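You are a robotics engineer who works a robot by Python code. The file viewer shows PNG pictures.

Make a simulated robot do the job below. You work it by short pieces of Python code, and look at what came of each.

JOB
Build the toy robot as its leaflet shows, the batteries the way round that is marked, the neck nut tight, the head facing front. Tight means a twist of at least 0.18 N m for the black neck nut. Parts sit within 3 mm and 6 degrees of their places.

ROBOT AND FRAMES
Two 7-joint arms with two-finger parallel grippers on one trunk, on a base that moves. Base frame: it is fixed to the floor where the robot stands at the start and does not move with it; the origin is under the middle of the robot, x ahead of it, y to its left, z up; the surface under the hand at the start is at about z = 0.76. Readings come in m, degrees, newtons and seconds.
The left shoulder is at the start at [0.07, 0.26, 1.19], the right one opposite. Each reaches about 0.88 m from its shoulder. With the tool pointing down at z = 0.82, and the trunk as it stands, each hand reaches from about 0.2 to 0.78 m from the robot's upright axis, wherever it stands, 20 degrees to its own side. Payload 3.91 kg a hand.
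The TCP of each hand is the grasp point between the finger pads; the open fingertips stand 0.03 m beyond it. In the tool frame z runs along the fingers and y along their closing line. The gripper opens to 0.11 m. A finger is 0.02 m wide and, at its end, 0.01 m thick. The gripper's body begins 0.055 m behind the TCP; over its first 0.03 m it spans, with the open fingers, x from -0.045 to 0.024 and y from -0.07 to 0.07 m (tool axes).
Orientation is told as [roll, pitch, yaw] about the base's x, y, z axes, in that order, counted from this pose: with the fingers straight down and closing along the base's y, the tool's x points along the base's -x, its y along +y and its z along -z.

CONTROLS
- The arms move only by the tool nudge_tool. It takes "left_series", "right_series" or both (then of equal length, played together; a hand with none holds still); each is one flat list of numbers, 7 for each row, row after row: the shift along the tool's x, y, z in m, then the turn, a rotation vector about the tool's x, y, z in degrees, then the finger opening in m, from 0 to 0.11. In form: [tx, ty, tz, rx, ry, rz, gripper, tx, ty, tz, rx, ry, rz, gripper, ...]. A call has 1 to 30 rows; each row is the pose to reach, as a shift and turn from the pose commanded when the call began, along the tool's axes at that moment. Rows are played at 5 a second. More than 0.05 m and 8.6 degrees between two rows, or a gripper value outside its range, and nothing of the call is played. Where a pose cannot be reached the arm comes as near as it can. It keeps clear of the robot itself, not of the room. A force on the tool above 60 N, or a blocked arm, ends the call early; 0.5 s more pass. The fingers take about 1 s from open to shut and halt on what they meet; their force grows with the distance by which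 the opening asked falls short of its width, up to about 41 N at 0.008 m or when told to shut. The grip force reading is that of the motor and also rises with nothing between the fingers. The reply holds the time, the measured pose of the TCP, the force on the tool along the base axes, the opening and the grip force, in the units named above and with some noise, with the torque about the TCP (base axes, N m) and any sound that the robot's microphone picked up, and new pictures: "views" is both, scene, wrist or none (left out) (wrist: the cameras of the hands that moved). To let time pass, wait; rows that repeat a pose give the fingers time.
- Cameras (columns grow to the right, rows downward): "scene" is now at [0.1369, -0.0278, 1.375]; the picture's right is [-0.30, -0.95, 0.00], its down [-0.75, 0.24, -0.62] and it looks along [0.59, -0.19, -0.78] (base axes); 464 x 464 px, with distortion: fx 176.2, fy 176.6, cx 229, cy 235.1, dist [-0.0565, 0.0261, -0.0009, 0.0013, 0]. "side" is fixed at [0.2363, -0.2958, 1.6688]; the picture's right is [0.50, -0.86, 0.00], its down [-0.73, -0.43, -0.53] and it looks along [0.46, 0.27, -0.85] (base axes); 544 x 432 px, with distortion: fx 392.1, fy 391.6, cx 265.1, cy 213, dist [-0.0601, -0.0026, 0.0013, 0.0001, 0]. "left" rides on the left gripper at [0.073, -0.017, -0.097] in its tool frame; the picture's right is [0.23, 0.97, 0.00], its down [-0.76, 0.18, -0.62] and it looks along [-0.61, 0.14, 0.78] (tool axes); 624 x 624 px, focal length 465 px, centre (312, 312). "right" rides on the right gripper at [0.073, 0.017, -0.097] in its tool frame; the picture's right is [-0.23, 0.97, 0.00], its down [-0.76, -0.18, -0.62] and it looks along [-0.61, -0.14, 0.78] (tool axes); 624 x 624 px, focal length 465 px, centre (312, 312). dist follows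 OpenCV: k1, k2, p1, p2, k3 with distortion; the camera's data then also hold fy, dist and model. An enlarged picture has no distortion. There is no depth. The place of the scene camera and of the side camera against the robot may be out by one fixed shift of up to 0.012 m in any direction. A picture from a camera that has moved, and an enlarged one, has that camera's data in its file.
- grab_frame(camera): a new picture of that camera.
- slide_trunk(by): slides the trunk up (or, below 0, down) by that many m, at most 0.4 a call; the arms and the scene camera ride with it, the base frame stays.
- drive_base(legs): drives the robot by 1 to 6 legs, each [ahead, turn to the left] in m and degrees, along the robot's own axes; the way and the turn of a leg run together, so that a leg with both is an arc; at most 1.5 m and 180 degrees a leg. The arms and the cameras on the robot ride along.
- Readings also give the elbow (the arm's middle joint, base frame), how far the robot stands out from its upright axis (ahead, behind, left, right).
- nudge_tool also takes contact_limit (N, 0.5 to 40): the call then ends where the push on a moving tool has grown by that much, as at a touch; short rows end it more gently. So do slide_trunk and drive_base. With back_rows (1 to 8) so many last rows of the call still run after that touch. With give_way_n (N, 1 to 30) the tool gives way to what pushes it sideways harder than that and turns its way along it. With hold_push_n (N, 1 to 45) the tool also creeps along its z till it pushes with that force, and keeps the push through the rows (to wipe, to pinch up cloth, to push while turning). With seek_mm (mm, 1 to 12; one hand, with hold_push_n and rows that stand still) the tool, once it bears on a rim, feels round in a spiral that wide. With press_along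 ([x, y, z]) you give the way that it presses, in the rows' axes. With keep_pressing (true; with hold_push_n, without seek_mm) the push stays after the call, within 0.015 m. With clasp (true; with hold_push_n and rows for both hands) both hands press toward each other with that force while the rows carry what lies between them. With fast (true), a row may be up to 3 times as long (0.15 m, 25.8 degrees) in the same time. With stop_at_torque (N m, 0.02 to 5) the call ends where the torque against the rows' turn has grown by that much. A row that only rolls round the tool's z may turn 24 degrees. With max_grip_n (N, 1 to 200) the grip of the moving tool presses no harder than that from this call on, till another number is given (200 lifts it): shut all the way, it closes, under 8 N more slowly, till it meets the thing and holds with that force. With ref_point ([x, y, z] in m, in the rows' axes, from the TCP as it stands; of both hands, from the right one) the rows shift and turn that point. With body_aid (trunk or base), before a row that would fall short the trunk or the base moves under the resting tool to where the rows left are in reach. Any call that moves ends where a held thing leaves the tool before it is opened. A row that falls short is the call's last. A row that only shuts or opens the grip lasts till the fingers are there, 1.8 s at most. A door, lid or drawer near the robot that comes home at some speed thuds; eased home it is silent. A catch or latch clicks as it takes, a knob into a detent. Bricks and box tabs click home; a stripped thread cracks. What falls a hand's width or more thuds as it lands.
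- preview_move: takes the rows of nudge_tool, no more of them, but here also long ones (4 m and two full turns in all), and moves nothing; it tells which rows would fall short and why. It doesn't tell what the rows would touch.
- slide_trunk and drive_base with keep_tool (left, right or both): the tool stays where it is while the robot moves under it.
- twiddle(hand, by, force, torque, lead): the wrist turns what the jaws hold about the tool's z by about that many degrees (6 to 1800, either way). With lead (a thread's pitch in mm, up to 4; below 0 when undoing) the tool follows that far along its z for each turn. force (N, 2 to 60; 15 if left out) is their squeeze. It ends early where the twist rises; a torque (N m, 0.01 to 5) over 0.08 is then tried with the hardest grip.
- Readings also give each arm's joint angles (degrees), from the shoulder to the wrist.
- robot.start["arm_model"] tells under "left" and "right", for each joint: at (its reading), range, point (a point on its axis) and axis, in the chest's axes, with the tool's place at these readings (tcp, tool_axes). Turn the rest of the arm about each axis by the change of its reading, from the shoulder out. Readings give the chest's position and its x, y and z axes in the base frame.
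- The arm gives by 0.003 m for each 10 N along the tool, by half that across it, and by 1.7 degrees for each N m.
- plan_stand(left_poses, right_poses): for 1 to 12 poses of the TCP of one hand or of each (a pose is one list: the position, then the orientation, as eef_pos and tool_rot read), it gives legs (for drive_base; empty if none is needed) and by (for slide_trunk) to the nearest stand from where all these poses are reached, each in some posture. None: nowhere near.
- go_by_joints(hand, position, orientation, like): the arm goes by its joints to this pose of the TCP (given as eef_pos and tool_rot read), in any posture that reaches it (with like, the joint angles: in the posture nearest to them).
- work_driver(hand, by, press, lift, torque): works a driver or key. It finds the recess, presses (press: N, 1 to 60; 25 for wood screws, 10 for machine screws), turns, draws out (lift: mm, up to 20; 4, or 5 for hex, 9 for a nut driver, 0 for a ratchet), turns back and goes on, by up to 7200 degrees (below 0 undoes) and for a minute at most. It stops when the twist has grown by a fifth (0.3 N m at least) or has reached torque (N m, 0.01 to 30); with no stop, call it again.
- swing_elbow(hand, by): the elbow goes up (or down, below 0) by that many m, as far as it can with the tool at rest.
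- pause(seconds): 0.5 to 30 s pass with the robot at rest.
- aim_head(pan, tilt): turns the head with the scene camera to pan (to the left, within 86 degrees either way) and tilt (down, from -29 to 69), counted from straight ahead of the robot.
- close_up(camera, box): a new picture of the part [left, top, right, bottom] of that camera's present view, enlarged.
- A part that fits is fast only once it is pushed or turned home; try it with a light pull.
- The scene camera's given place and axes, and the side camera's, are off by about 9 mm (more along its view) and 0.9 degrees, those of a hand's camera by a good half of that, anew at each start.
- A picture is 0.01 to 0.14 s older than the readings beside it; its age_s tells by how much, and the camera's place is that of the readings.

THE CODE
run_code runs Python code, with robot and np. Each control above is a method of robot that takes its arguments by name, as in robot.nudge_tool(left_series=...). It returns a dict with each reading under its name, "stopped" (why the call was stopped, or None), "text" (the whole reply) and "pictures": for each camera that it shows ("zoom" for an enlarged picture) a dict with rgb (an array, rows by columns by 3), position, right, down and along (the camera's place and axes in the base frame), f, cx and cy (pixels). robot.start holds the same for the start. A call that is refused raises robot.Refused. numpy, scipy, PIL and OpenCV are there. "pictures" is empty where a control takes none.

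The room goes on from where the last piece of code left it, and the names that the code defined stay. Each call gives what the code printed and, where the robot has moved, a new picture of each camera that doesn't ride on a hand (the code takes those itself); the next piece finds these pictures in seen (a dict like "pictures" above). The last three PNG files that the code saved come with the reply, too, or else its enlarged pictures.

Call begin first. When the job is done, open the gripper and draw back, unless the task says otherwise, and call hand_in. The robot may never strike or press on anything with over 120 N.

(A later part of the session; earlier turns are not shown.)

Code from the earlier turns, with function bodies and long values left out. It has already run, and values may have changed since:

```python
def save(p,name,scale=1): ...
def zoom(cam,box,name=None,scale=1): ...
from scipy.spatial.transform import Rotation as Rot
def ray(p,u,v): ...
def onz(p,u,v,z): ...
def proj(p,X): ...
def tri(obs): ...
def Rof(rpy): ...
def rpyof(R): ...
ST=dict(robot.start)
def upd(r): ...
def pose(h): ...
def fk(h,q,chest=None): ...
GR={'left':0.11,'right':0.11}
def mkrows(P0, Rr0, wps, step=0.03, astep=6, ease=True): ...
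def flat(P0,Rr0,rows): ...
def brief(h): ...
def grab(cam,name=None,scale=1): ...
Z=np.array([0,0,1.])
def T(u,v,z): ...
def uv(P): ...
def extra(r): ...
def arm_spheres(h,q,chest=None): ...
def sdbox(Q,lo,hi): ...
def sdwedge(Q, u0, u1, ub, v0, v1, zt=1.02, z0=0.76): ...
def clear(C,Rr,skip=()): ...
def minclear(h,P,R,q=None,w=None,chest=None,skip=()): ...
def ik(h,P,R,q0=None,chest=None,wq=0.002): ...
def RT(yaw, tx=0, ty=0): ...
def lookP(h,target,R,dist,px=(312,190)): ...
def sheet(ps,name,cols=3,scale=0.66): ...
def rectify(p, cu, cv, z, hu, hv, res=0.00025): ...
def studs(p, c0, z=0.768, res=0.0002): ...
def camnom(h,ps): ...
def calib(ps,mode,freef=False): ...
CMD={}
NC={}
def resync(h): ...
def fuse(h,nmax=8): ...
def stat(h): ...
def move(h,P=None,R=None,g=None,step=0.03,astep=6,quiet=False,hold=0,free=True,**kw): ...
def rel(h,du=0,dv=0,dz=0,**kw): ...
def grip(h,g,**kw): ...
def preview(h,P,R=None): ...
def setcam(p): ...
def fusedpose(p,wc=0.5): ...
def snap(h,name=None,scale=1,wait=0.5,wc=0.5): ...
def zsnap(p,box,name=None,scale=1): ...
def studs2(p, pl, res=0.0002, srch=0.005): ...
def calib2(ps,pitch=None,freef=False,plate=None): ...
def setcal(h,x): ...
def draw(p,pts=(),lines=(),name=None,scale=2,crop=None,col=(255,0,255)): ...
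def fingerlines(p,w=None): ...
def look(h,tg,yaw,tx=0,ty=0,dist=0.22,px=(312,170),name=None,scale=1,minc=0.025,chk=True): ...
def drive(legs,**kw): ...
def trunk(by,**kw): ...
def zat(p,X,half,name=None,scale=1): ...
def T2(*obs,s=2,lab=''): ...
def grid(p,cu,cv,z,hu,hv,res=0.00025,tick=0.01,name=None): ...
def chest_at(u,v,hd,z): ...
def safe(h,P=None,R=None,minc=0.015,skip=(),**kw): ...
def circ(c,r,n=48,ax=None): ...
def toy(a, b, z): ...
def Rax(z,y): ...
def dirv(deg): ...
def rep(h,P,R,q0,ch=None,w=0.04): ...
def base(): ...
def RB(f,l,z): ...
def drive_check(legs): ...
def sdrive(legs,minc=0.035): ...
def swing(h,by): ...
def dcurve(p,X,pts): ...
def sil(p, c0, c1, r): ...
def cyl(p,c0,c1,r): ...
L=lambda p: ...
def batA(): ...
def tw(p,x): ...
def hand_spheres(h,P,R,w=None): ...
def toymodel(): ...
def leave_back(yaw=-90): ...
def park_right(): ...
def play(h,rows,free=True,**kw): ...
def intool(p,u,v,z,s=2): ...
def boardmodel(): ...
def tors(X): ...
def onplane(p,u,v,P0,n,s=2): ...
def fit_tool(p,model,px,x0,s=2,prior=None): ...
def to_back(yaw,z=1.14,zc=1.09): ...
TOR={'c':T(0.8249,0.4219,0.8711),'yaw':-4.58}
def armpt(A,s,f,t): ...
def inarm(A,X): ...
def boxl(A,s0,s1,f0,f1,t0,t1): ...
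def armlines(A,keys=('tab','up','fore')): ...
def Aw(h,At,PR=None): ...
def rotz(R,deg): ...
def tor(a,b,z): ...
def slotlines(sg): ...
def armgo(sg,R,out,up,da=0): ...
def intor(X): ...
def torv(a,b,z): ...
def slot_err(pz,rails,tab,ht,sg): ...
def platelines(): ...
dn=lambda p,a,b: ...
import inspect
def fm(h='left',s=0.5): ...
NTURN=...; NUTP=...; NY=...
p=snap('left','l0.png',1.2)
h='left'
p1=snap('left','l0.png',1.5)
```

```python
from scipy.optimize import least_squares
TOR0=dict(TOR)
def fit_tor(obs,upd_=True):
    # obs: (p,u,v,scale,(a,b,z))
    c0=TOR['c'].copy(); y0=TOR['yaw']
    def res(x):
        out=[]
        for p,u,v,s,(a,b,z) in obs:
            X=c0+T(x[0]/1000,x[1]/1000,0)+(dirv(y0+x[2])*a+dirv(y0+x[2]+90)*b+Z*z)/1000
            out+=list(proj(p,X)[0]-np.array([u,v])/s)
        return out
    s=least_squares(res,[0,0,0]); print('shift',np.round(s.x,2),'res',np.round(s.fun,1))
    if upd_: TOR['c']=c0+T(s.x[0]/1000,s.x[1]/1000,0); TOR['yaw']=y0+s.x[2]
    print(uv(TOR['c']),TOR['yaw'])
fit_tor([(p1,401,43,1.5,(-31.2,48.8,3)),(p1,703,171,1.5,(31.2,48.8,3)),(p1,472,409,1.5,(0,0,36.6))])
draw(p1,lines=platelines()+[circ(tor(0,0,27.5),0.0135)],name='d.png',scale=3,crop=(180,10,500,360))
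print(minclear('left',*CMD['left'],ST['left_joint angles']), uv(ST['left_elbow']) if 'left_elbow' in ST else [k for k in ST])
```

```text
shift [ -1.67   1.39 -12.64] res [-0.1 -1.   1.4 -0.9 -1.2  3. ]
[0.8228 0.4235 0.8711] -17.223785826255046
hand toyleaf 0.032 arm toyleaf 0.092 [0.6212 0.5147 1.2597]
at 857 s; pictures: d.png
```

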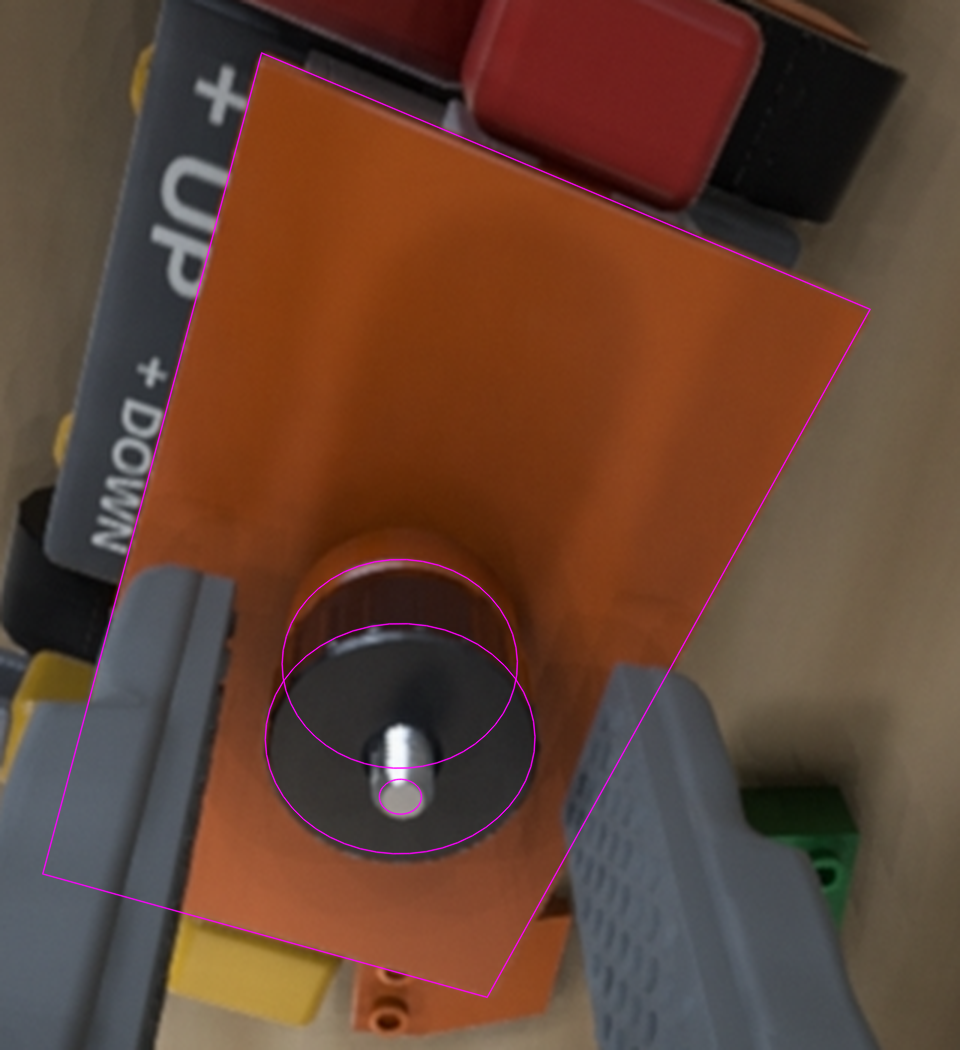

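```python
h='left'
NZ=0.9180
def stroke(y0=-100,y1=-250,push=7,tq=0.09,gn=22,dstep=8,still=4,back=True):
    global NTURN,NZ
    h='left'
    Pn=np.r_[TOR['c'][:2],NZ]
    move(h,Pn,RT(y0),g=0.038,astep=15,quiet=True,hold=1)
    GR[h]=0.0; play(h,[(CMD[h][0],CMD[h][1],0.0)],False,max_grip_n=gn)
    f0=fm(); w=ST['left_grip_width']
    Pa,Ra=CMD[h]
    rows=[(Pa,Ra,0.0)]*still+mkrows(Pa,Ra,[(Pa,Ra@Rot.from_rotvec([0,0,y0-y1],degrees=True).as_matrix(),0.0)],0.03,dstep)
    assert len(rows)<=30
    r=play(h,rows,False,hold_push_n=push,stop_at_torque=tq)
    P,R=pose(h); ang=np.degrees(Rot.from_matrix(Ra.T@R).as_rotvec()[2]); NTURN+=ang
    print(f'closed w {w} {f0} | turned {ang:.0f} total {NTURN:.0f} z {P[2]:.4f} F',np.round(uv(ST['left_ft_force']),1),'M',np.round(uv(ST['left_moment']),3),fm())
    GR[h]=0.038; play(h,[(CMD[h][0],CMD[h][1],0.038)],False)
    if back:
        move(h,np.r_[TOR['c'][:2],NZ],RT(y0),astep=15,quiet=True)
        print('   ',minclear(h,*CMD[h],ST['left_joint angles']),np.round(ST['left_joint angles']).astype(int))
    return r
r=stroke()
print(r['text'])
p1=snap('left')
draw(p1,lines=platelines()+[circ(tor(0,0,27.5),0.0135)],name='d.png',scale=3,crop=(180,10,500,360))
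zoom('side',[250,100,295,150],'s0.png',1.5)
```

```text
closed w 0.0264 (array([2.8, 1.3, 0.3]), array([0.032, 0.002, 0.   ])) | turned 150 total 300 z 0.9166 F [ 1.1 -3.5  5.1] M [-0.032  0.052  0.06 ] (array([ 0.2, -2.6,  5.2]), array([-0.028, -0.011,  0.02 ]))
    hand toyleaf 0.03 arm toyleaf 0.089 [ 77  48 -95  76 -74  -5  19]
time_s: 863.8
left_eef_pos: [0.9218, 0.083, 0.9166]
left_tool_rot: [-0.1, 0.1, 88.3]
left_ft_force: [-0.3, -3.6, 5.1]
left_moment: [-0.01, 0.06, 0.06]
left_grip_width: 0.0264
left_gripper_force: 19.2
left_joint angles: [90.7, 44.5, -122.0, 80.1, -58.8, 5.7, -122.5]
left_elbow: [0.7787, 0.2294, 1.297]
right_eef_pos: [0.4916, -0.5185, 1.1054]
right_tool_rot: [0.0, 0.0, 17.2]
right_ft_force: [-1.1, 0.7, -0.3]
right_moment: [-0.01, 0.01, 0.0]
right_grip_width: 0.0698
right_gripper_force: 0.0
right_joint angles: [118.3, 46.5, -115.5, 139.0, -72.9, 9.4, 140.1]
right_elbow: [0.357, -0.7034, 1.4344]
left joints allow a turn about the tool's z of: [60.0, -300.0]
trunk travel left (down, up): [-0.823, 0.117]
robot x, y, heading: [0.2509, -0.1012, -22.6]
stands out: [0.613, 0.284, 0.587, 0.593]
chest position: [0.2526, -0.103, 1.313]
chest axes: [[0.9244, -0.3813, 0.0004], [0.3813, 0.9244, 0.0006], [-0.0006, -0.0004, 1.0]]
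head pan, tilt: [25.0, 50.0]
at 869 s; pictures: scene, side, d.png, s0.png
```

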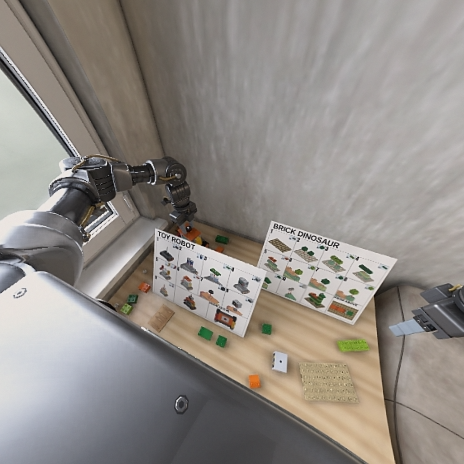

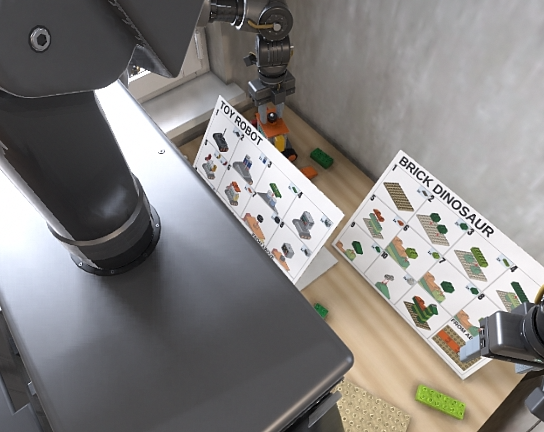

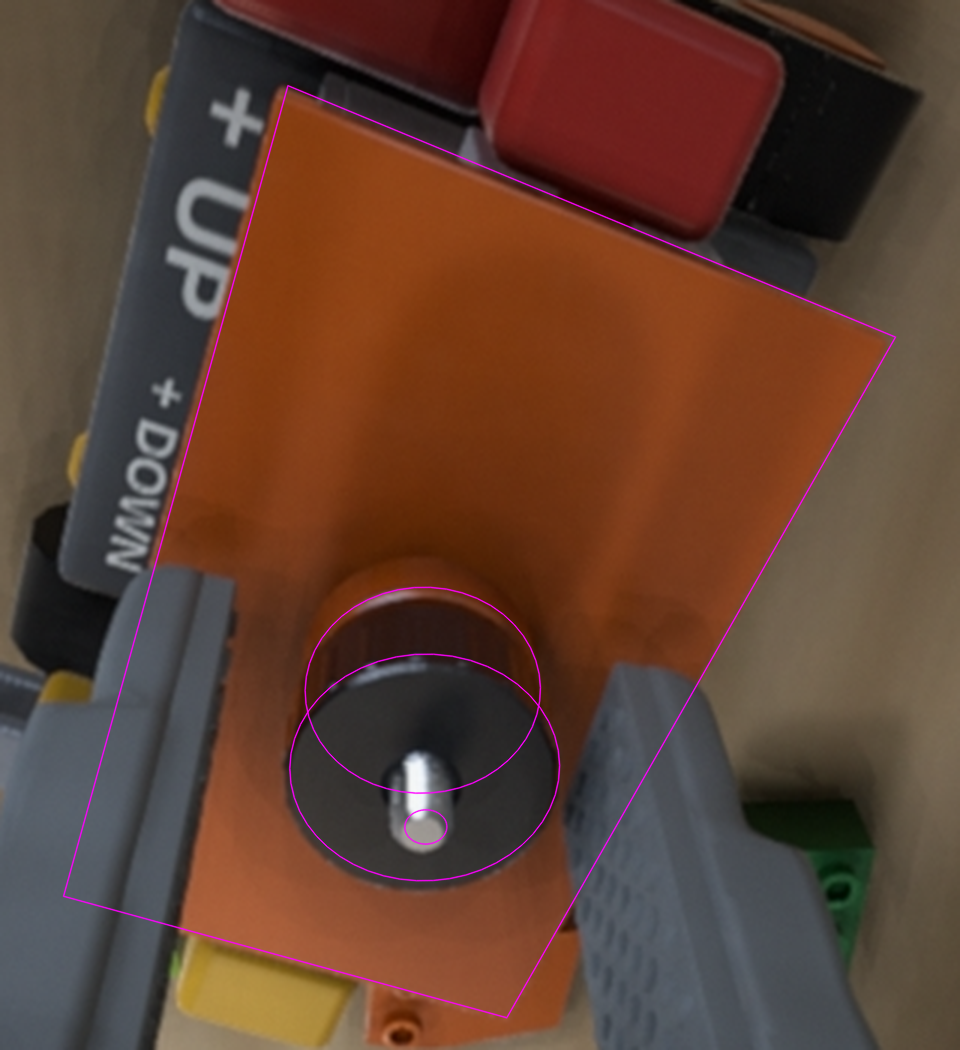

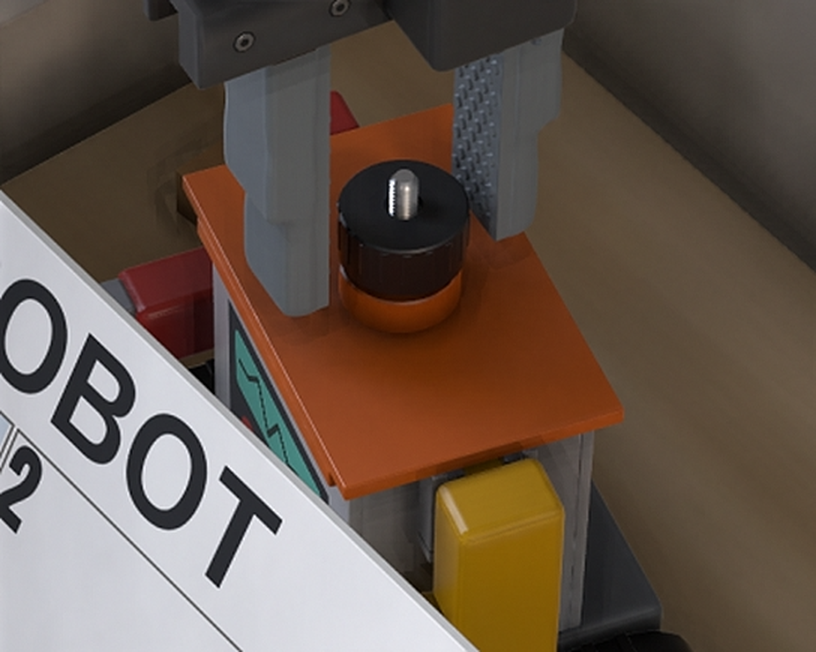

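```python
def avgpose(h,n=4):
    Ps=[];Rs=[]
    for i in range(n):
        upd(robot.pause(seconds=0.5)); P,R=pose(h); Ps.append(P); Rs.append(R)
    CMD[h]=(np.mean(Ps,0),Rot.from_matrix(np.array(Rs)).mean().as_matrix()); NC[h]=n
def stroke(y0=-100,y1=-250,push=7,tq=0.09,gn=22,dstep=8,still=4,back=True):
    global NTURN,NZ
    h='left'
    Pn=np.r_[TOR['c'][:2],NZ]
    move(h,Pn,RT(y0),g=0.038,astep=15,quiet=True,hold=1)
    GR[h]=0.0; play(h,[(CMD[h][0],CMD[h][1],0.0)],False,max_grip_n=gn)
    f0=fm(); w=ST['left_grip_width']
    Pa,Ra=CMD[h]
    rows=[(Pa,Ra,0.0)]*still+mkrows(Pa,Ra,[(Pa,Ra@Rot.from_rotvec([0,0,y0-y1],degrees=True).as_matrix(),0.0)],0.03,dstep)
    assert len(rows)<=30
    r=play(h,rows,False,hold_push_n=push,stop_at_torque=tq)
    P,R=pose(h); ang=np.degrees(Rot.from_matrix(Ra.T@R).as_rotvec()[2]); NTURN+=ang
    print(f'closed w {w} {f0[0]} | turned {ang:.0f} total {NTURN:.0f} z {P[2]:.4f} F',np.round(uv(ST['left_ft_force']),1),'M',np.round(uv(ST['left_moment']),3),*fm())
    GR[h]=0.038; play(h,[(CMD[h][0],CMD[h][1],0.038)],False)
    avgpose(h,3)
    NZ=max(NZ-0.001*ang/360,0.9148)
    if back:
        move(h,np.r_[TOR['c'][:2],NZ],RT(y0),astep=15,quiet=True)
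        print('   ',minclear(h,*CMD[h],ST['left_joint angles']),np.round(ST['left_joint angles']).astype(int))
    return r
NZ=0.9176
avgpose('left',3)
for i in range(3):
    r=stroke()
    if r['stopped']: break
p1=snap('left')
draw(p1,lines=platelines()+[circ(tor(0,0,26),0.0135)],name='d.png',scale=3,crop=(180,10,500,360))
zoom('side',[250,100,295,150],'s0.png',1.5)
```

```text
closed w 0.026 [-1. -1.  0.] | turned 150 total 450 z 0.9170 F [0.4 0.7 6.3] M [-0.05   0.044  0.02 ] [-0.3  1.2  5.9] [ 0.011  0.026 -0.02 ]
    hand toyleaf 0.031 arm toyleaf 0.088 [ 77  47 -95  76 -74  -5  19]
closed w 0.0265 [ 2.6 -0.5  1.8] | turned 150 total 599 z 0.9142 F [3.5 0.4 7.1] M [ 0.045 -0.111  0.05 ] [ 1.9 -0.2  6.5] [ 0.121 -0.167  0.06 ]
    hand toyleaf 0.031 arm toyleaf 0.088 [ 76  47 -94  76 -74  -6  19]
closed w 0.0262 [ 1.9 -2.6 -0.5] | turned 150 total 749 z 0.9131 F [0.6 0.4 6.7] M [ 0.071 -0.176  0.02 ] [-0.2  1.2  6.3] [ 0.108 -0.161  0.02 ]
    hand toyleaf 0.031 arm toyleaf 0.087 [ 76  47 -94  76 -74  -5  19]
at 910 s; pictures: scene, side, d.png, s0.png
```

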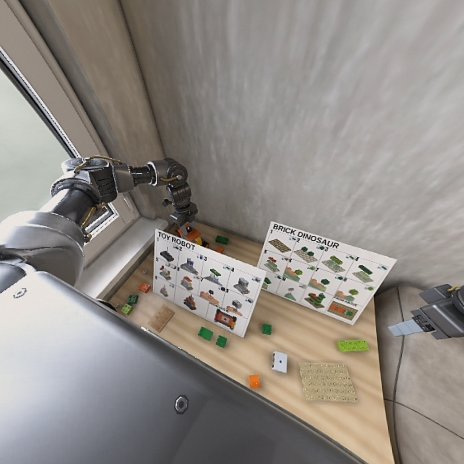

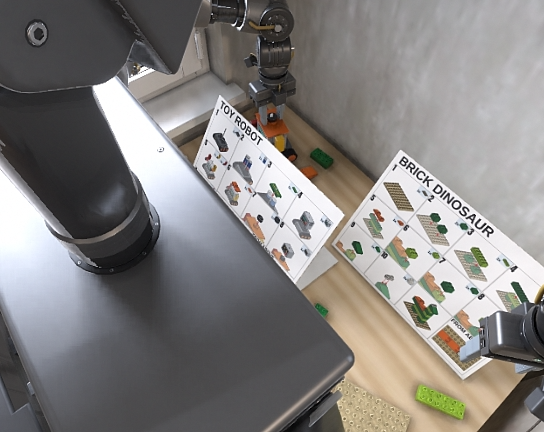

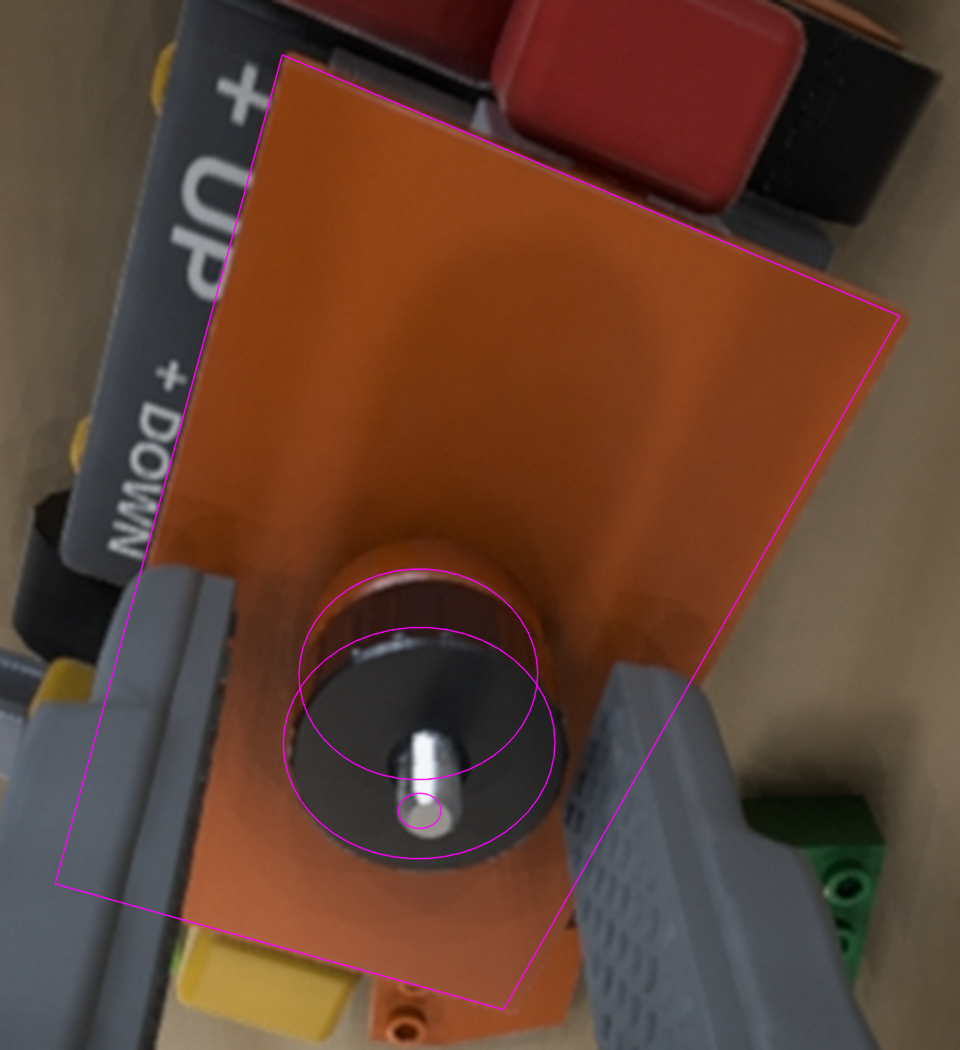

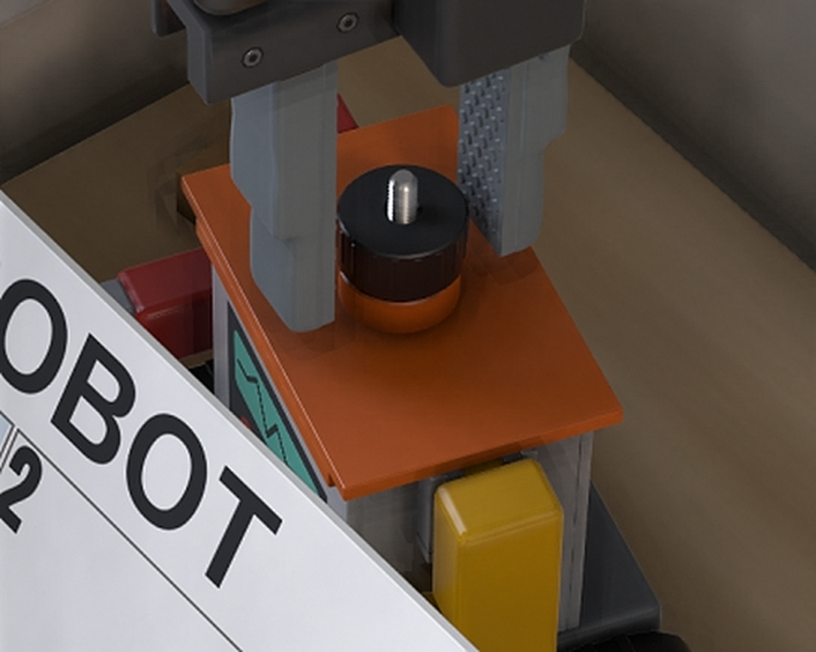

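```python
print(stat('left')); print(NZ,uv(TOR['c']))
avgpose('left',5); print(stat('left'))
p1=snap('left')
print(intool(p1,428/3+180,815/3+10,CMD['left'][0][2]-(TOR['c'][2]+0.0366)))
draw(p1,lines=platelines()+[circ(tor(0,0,26),0.0135)],name='d.png',scale=3,crop=(180,10,500,360))
```

```text
left uv [0.8228 0.4216 0.9139] cmd [0.8228 0.4231 0.9157] rot [-0.2, 0.0, -122.0] F [-0.5 -0.1 -0.1] M [ 0.    0.02 -0.01] w 0.038 gf 0.1 q [ 76  47 -94  76 -74  -5  19]
0.9163505838229946 [0.8228 0.4235 0.8711]
left uv [0.8228 0.4215 0.9139] cmd [0.8228 0.4215 0.9139] rot [-0.2, 0.0, -122.1] F [-0.6 -0.8  0.2] M [-0.01  0.02  0.  ] w 0.038 gf 0.2 q [ 76  47 -94  76 -74  -5  19]
[ 0.0311 -0.0437  0.0062]
at 913 s; pictures: scene, side, d.png
```

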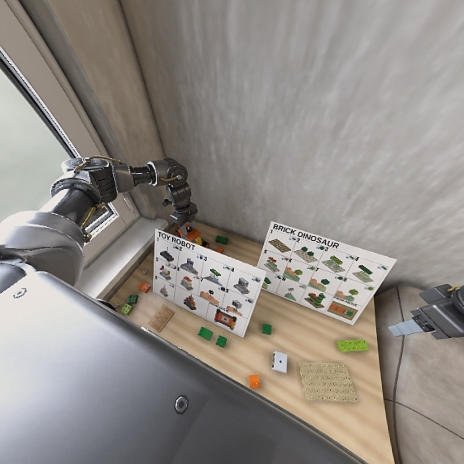

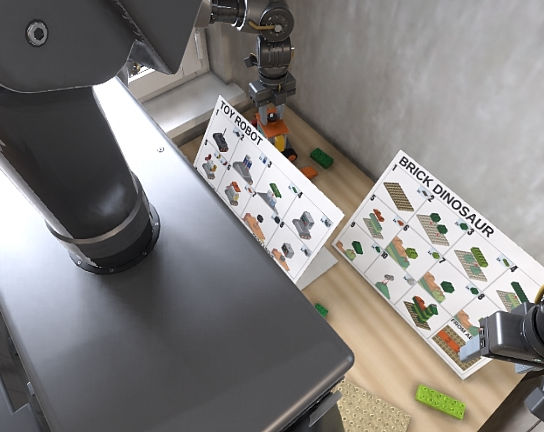

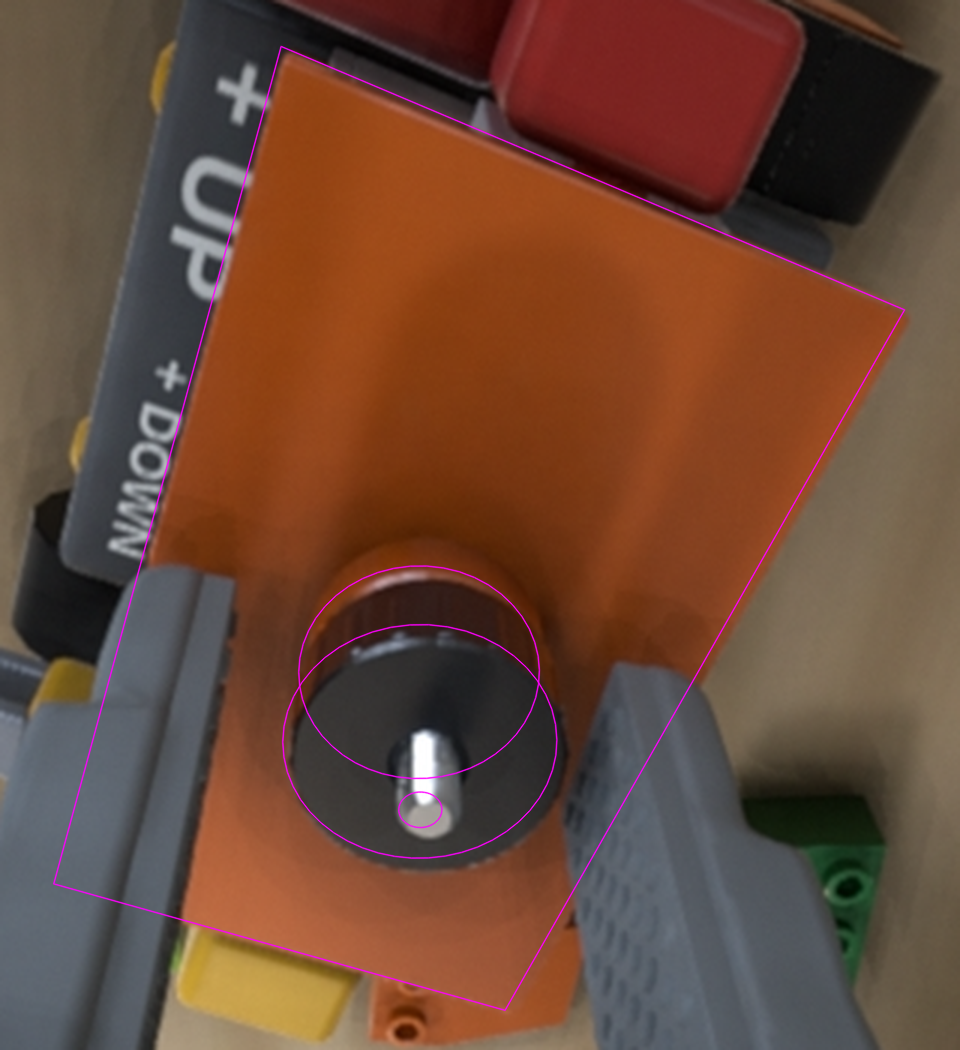

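```python
from scipy.ndimage import map_coordinates
def findnut(p,ztop,show=None):
    # far rim of the nut's top against the orange plate, on the plane ztop (mm above torso top)
    im=np.asarray(p['rgb']).astype(float); red=im[...,0]-im[...,2]
    c=tor(0,0,ztop); xa=p['Rf'][:,0]; ya=p['Rf'][:,1]; pts=[]
    for a in np.radians(np.arange(115,246,5)):
        d=xa*np.cos(a)+ya*np.sin(a); d[2]=0; d/=np.linalg.norm(d)
        rr=np.arange(0.008,0.0185,0.0001); px=proj(p,c+rr[:,None]*d)
        v=map_coordinates(red,[px[:,1]-0.5,px[:,0]-0.5],order=1)
        i=np.argmax(v>45)
        if v[i]>45 and i>3: pts.append(c+rr[i]*d)
    pts=np.array(pts)
    s=least_squares(lambda x:np.linalg.norm(pts[:,:2]-x[:2],axis=1)-0.0134,c[:2],loss='soft_l1',f_scale=0.0002)
    X=np.r_[s.x,c[2]]
    if show: draw(p,lines=[circ(X,0.0134)]+platelines()[:1],name=show,scale=3,crop=(180,10,500,360))
    return X,len(pts),np.std(s.fun)*1000
ZT=26.0
X,n,e=findnut(p1,ZT,'d.png'); print(uv(X),n,e,'in tool',p1['Rf'].T@(X-p1['Pf']))
def centre(y0=-100):
    h='left'; avgpose(h,3); p=snap(h); X,n,e=findnut(p,ZT)
    d=X-p['Pf']-p['Rf'][:,2]*0.018; d[2]=NZ-CMD[h][0][2]
    print('   nut',uv(X),n,round(e,2),'corr mm',np.round(uv(d)*1000,1))
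    assert n>15 and e<0.4 and np.linalg.norm(d)<0.006
    TOR['c'][:2]=0.5*(TOR['c'][:2]+X[:2])
    move(h,CMD[h][0]+d,RT(y0),quiet=True,hold=1)
    return p
centre()
p1=snap('left'); X,n,e=findnut(p1,ZT,'d.png'); print(uv(X),n,e,'in tool',p1['Rf'].T@(X-p1['Pf'])); print(stat('left'))
```

```text
[0.8238 0.4215 0.8971] 27 0.1881817726541595 in tool [0.0001 0.0018 0.0169]
   nut [0.8237 0.4214 0.8971] 27 0.21 corr mm [ 1.7 -0.3  2.5]
[0.8241 0.4209 0.8971] 27 0.16279409925419125 in tool [-0.0004  0.0007  0.0193]
left uv [0.8236 0.4213 0.9162] cmd [0.8243 0.4213 0.9163] rot [-0.2, 0.0, -122.1] F [-0.1 -0.2  0. ] M [-0.01  0.02  0.  ] w 0.038 gf 0.1 q [ 77  47 -94  76 -74  -5  19]
at 917 s; pictures: scene, side, d.png
```

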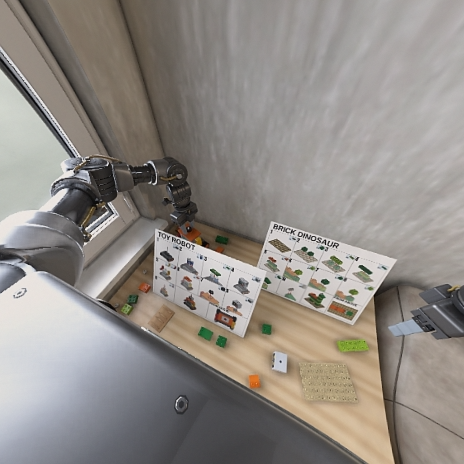

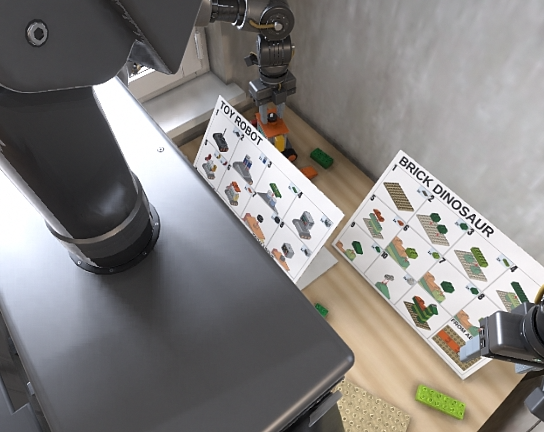

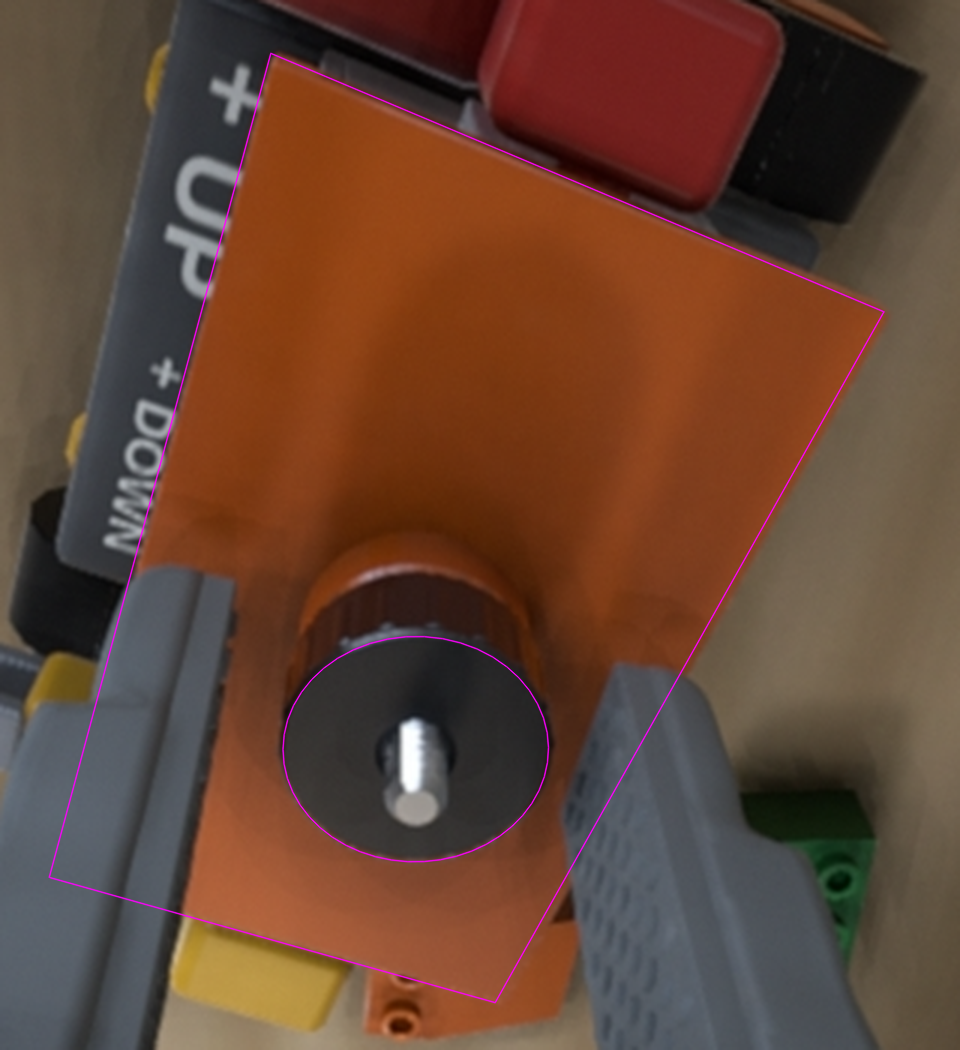

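```python
def stroke(y0=-100,y1=-250,push=8,tq=0.09,gn=22,dstep=6,still=4,back=True):
    global NTURN,NZ,ZT
    h='left'
    GR[h]=0.0; play(h,[(CMD[h][0],CMD[h][1],0.0)],False,max_grip_n=gn)
    f0=fm(); w=ST['left_grip_width']
    Pa,Ra=CMD[h]
    rows=[(Pa,Ra,0.0)]*still+mkrows(Pa,Ra,[(Pa,Ra@Rot.from_rotvec([0,0,y0-y1],degrees=True).as_matrix(),0.0)],0.03,dstep)
    assert len(rows)<=30
    r=play(h,rows,False,hold_push_n=push,stop_at_torque=tq)
    P,R=pose(h); ang=np.degrees(Rot.from_matrix(Ra.T@R).as_rotvec()[2]); NTURN+=ang
    print(f'closed w {w} {f0[0]} | turned {ang:.0f} total {NTURN:.0f} z {P[2]:.4f} F',np.round(uv(ST['left_ft_force']),1),'M',np.round(uv(ST['left_moment']),3),*fm(s=1.0))
    if r['stopped']: return r
    GR[h]=0.038; play(h,[(CMD[h][0],CMD[h][1],0.038)],False)
    avgpose(h,2)
    NZ=max(NZ-0.001*ang/360,0.9155); ZT=max(ZT-ang/360,24)
    move(h,np.r_[TOR['c'][:2],NZ+0.001],RT(y0),astep=15,quiet=True)
    print('   ',minclear(h,*CMD[h],ST['left_joint angles']),np.round(ST['left_joint angles']).astype(int))
    centre(y0)
    return r
for i in range(3):
    r=stroke()
    if r['stopped']: break
p1=snap('left')
draw(p1,lines=platelines()+[circ(tor(0,0,ZT),0.0135)],name='d.png',scale=3,crop=(180,10,500,360))
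zoom('side',[250,100,295,150],'s0.png',1.5)
```

```text
closed w 0.0263 [2.4 1.8 0.9] | turned 150 total 899 z 0.9157 F [1.7 3.8 7.3] M [0.024 0.021 0.05 ] [1.8 2.2 8.5] [0.022 0.106 0.04 ]
    hand table -0.234 arm table -0.224 [ 76  47 -94  75 -74  -6  18]
   nut [0.8235 0.4218 0.8967] 27 0.17 corr mm [0.3 0.1 2.5]
closed w 0.0266 [0.3 0.1 0.6] | turned 150 total 1049 z 0.9158 F [0.3 3.3 5.8] M [ 0.043 -0.134  0.01 ] [0.1 4.3 6.8] [ 0.125 -0.122 -0.07 ]
    hand table -0.234 arm table -0.224 [ 76  47 -94  75 -74  -5  18]
   nut [0.824  0.4216 0.8963] 27 0.15 corr mm [-0.1  0.8  2.4]
closed w 0.0264 [-0.1 -0.3 -0.5] | turned 149 total 1198 z 0.9162 F [0.3 6.  8.1] M [ 0.171 -0.05   0.02 ] [-0.7  6.   8.1] [ 0.234 -0.099  0.   ]
    hand table -0.234 arm table -0.226 [ 76  47 -95  75 -73  -5  18]
   nut [0.8237 0.4226 0.8959] 27 0.11 corr mm [0.7 1.2 3.8]
at 965 s; pictures: scene, side, d.png, s0.png
```

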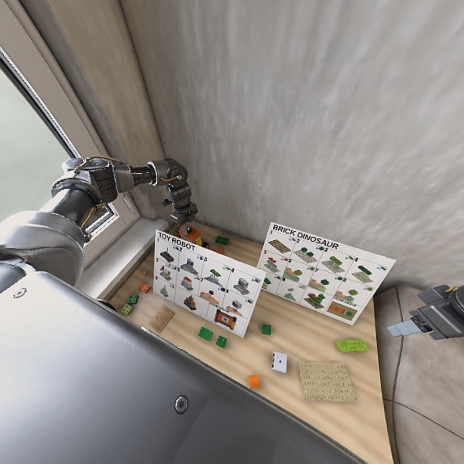

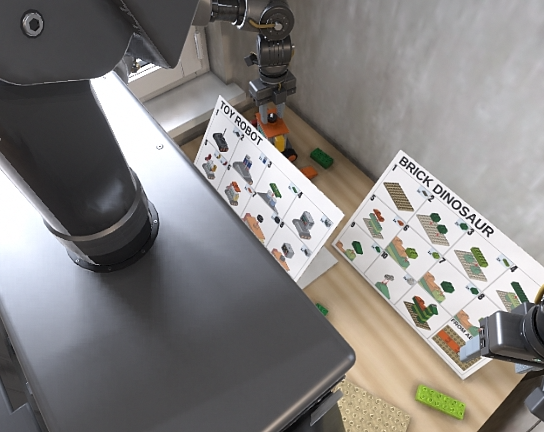

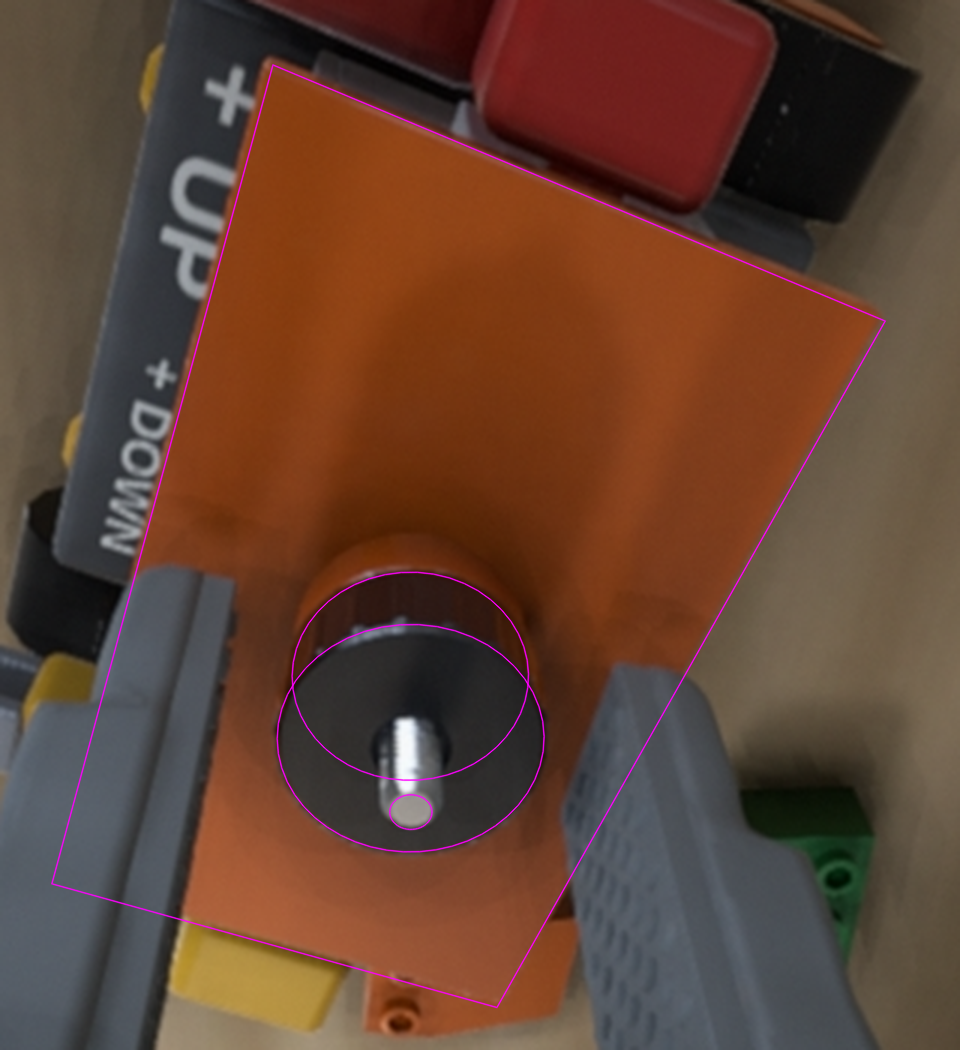

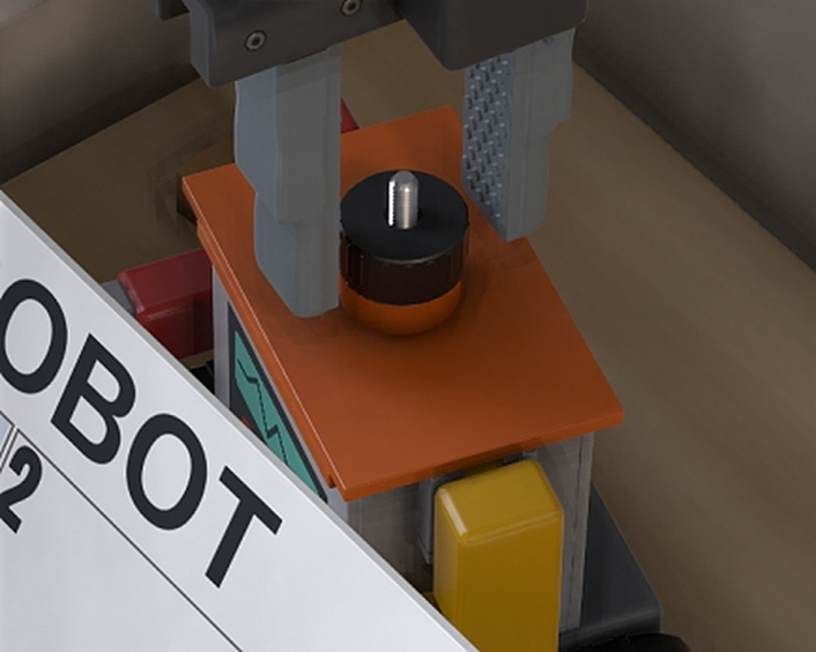

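```python
NTOP=ZT
names=('ZT','Pn','Rn','X','n','e','NY','NZ','TOR0','p1','nm','a','b','i','NUTP')
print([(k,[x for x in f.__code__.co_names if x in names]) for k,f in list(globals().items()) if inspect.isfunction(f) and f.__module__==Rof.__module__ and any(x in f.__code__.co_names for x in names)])
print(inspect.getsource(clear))
ZT=0.761
for f in (centre,stroke):
    src=inspect.getsource(f).replace('ZT','NTOP'); exec(src,globals())
print(minclear('left',*CMD['left'],ST['left_joint angles']),NTOP,NZ)
for i in range(2):
    r=stroke()
    if r['stopped']: break
p1=snap('left')
draw(p1,lines=platelines()+[circ(tor(0,0,NTOP),0.0135)],name='d.png',scale=3,crop=(180,10,500,360))
zoom('side',[250,100,295,150],'s0.png',1.5)
```

```text
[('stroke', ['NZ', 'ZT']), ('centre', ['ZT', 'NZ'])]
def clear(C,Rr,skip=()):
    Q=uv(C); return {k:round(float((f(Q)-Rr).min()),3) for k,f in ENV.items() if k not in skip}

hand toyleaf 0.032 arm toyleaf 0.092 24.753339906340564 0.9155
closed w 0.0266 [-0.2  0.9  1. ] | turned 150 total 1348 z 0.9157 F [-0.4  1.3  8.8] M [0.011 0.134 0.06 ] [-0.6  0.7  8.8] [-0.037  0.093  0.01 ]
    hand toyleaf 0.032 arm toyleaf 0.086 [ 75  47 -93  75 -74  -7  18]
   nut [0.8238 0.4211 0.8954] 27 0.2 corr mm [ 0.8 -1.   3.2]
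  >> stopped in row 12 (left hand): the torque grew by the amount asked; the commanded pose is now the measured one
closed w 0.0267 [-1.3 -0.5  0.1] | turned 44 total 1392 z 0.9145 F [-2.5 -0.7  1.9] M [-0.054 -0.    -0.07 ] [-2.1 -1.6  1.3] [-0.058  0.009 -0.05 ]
at 989 s; pictures: scene, side, d.png, s0.png
```

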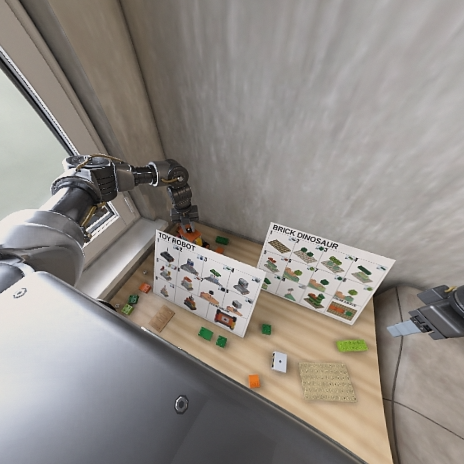

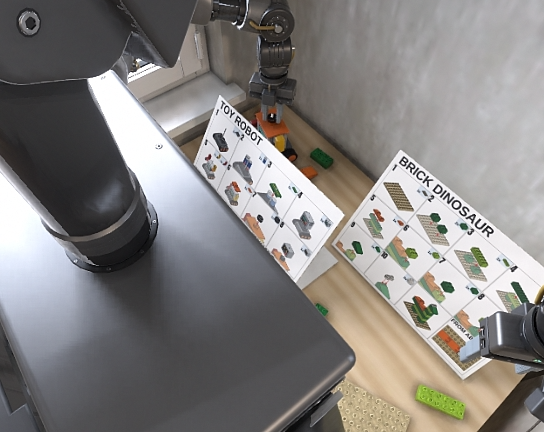

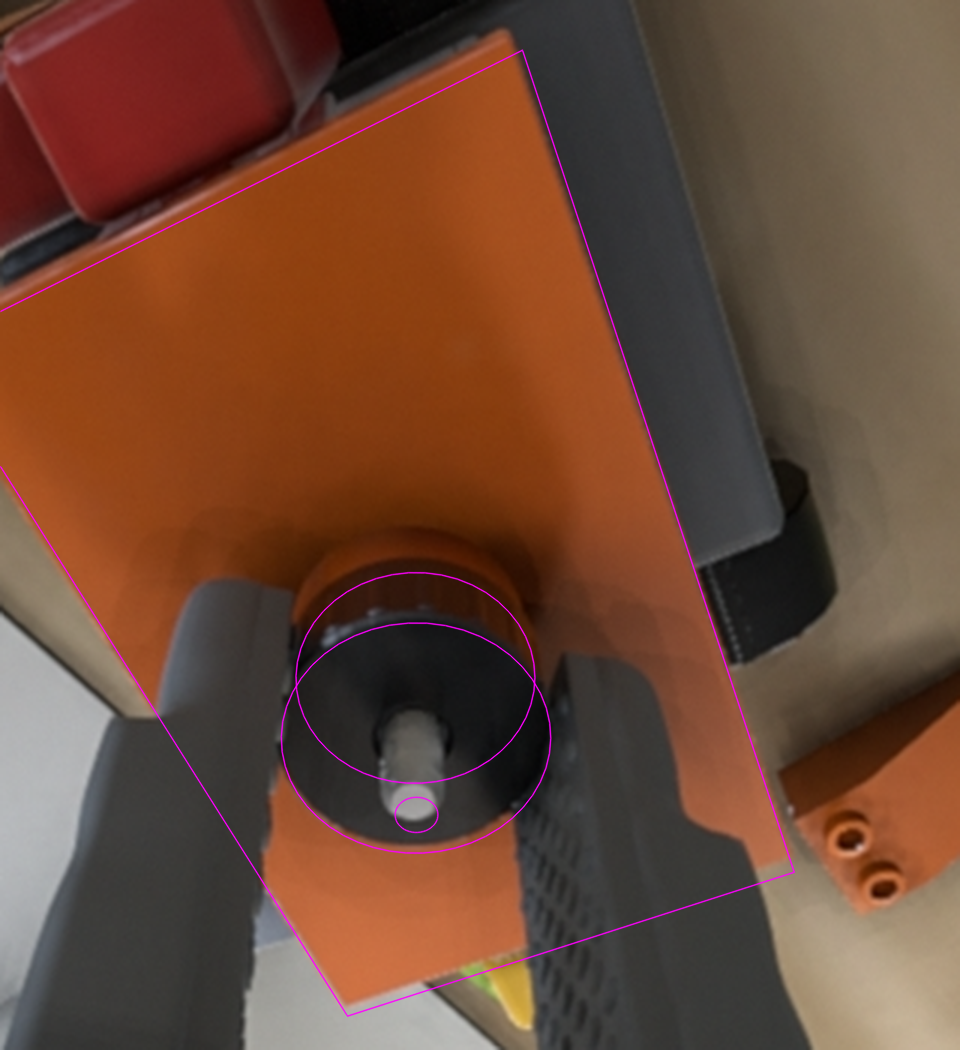

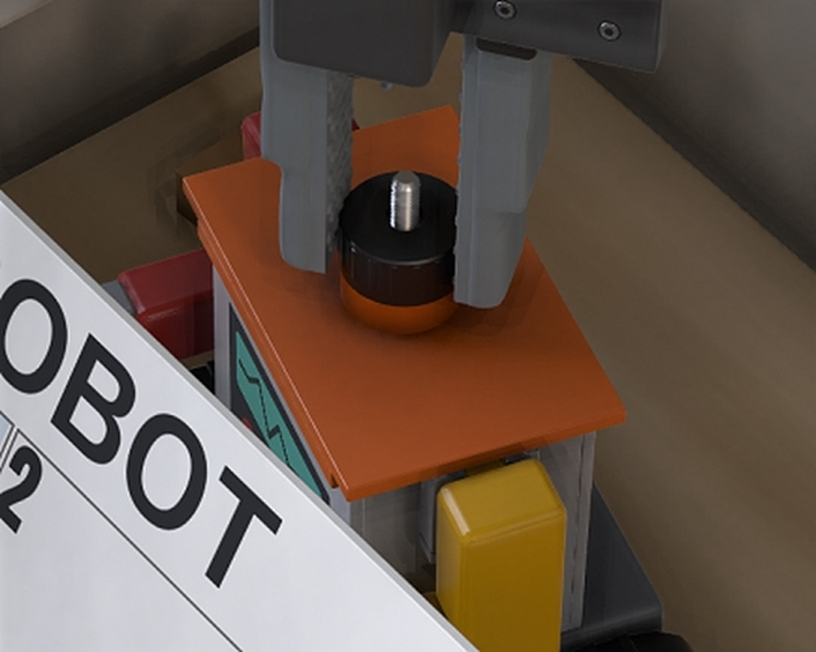

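```python
h='left'
def tstep(dth,push=15,gn=35,still0=1,still1=7):
    n=max(1,int(round(abs(dth))))
    rows=[[0,0,0,0,0,0,0]]*still0+[[0,0,0,0,0,dth*(i+1)/n,0] for i in range(n)]+[[0,0,0,0,0,dth,0]]*still1
    r=upd(robot.nudge_tool(left_series=[float(x) for row in rows for x in row],hold_push_n=push,max_grip_n=gn))
    F=np.round(uv(ST['left_ft_force']),1); M=np.round(uv(ST['left_moment']),3)
    f2=fm(s=0.6); resync('left')
    print(dth,'yaw',round(ST['left_tool_rot'][2]+22,1),'z',ST['left_eef_pos'][2],'F',F,'M',M,'| pause',*f2,'gf',ST['left_gripper_force'],extra(r))
    return max(M[2],-9),f2[1][2]
tstep(0.0,still0=6)
for k in range(4):
    m1,m2=tstep(3)
    if max(m1,m2)>0.2: break
zoom('side',[250,100,295,150],'s0.png',1.5)
```

```text
0.0 yaw -144.1 z 0.9145 F [-4.   0.5 14. ] M [-0.008  0.072 -0.01 ] | pause [-3.5  1.  14.2] [-0.034  0.083 -0.03 ] gf 32.2 
3 yaw -147.1 z 0.9144 F [-1.9  2.  15.4] M [ 0.083  0.141 -0.02 ] | pause [-1.2  2.3 16.4] [ 0.065  0.08  -0.02 ] gf 32.0 
3 yaw -150.0 z 0.9144 F [-2.5  1.9 16.3] M [ 0.085  0.056 -0.01 ] | pause [-1.8  2.7 16.3] [ 0.03 -0.02  0.08] gf 31.3 
3 yaw -153.1 z 0.9143 F [-1.9  1.1 15.3] M [ 0.048 -0.013  0.04 ] | pause [-1.6  1.6 14.3] [0.056 0.022 0.01 ] gf 31.7 
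3 yaw -155.9 z 0.9143 F [-2.6  2.  15.9] M [0.009 0.004 0.06 ] | pause [-2.1  1.7 15.6] [ 0.004 -0.009  0.05 ] gf 31.6
at 1005 s; pictures: scene, side, s0.png
```

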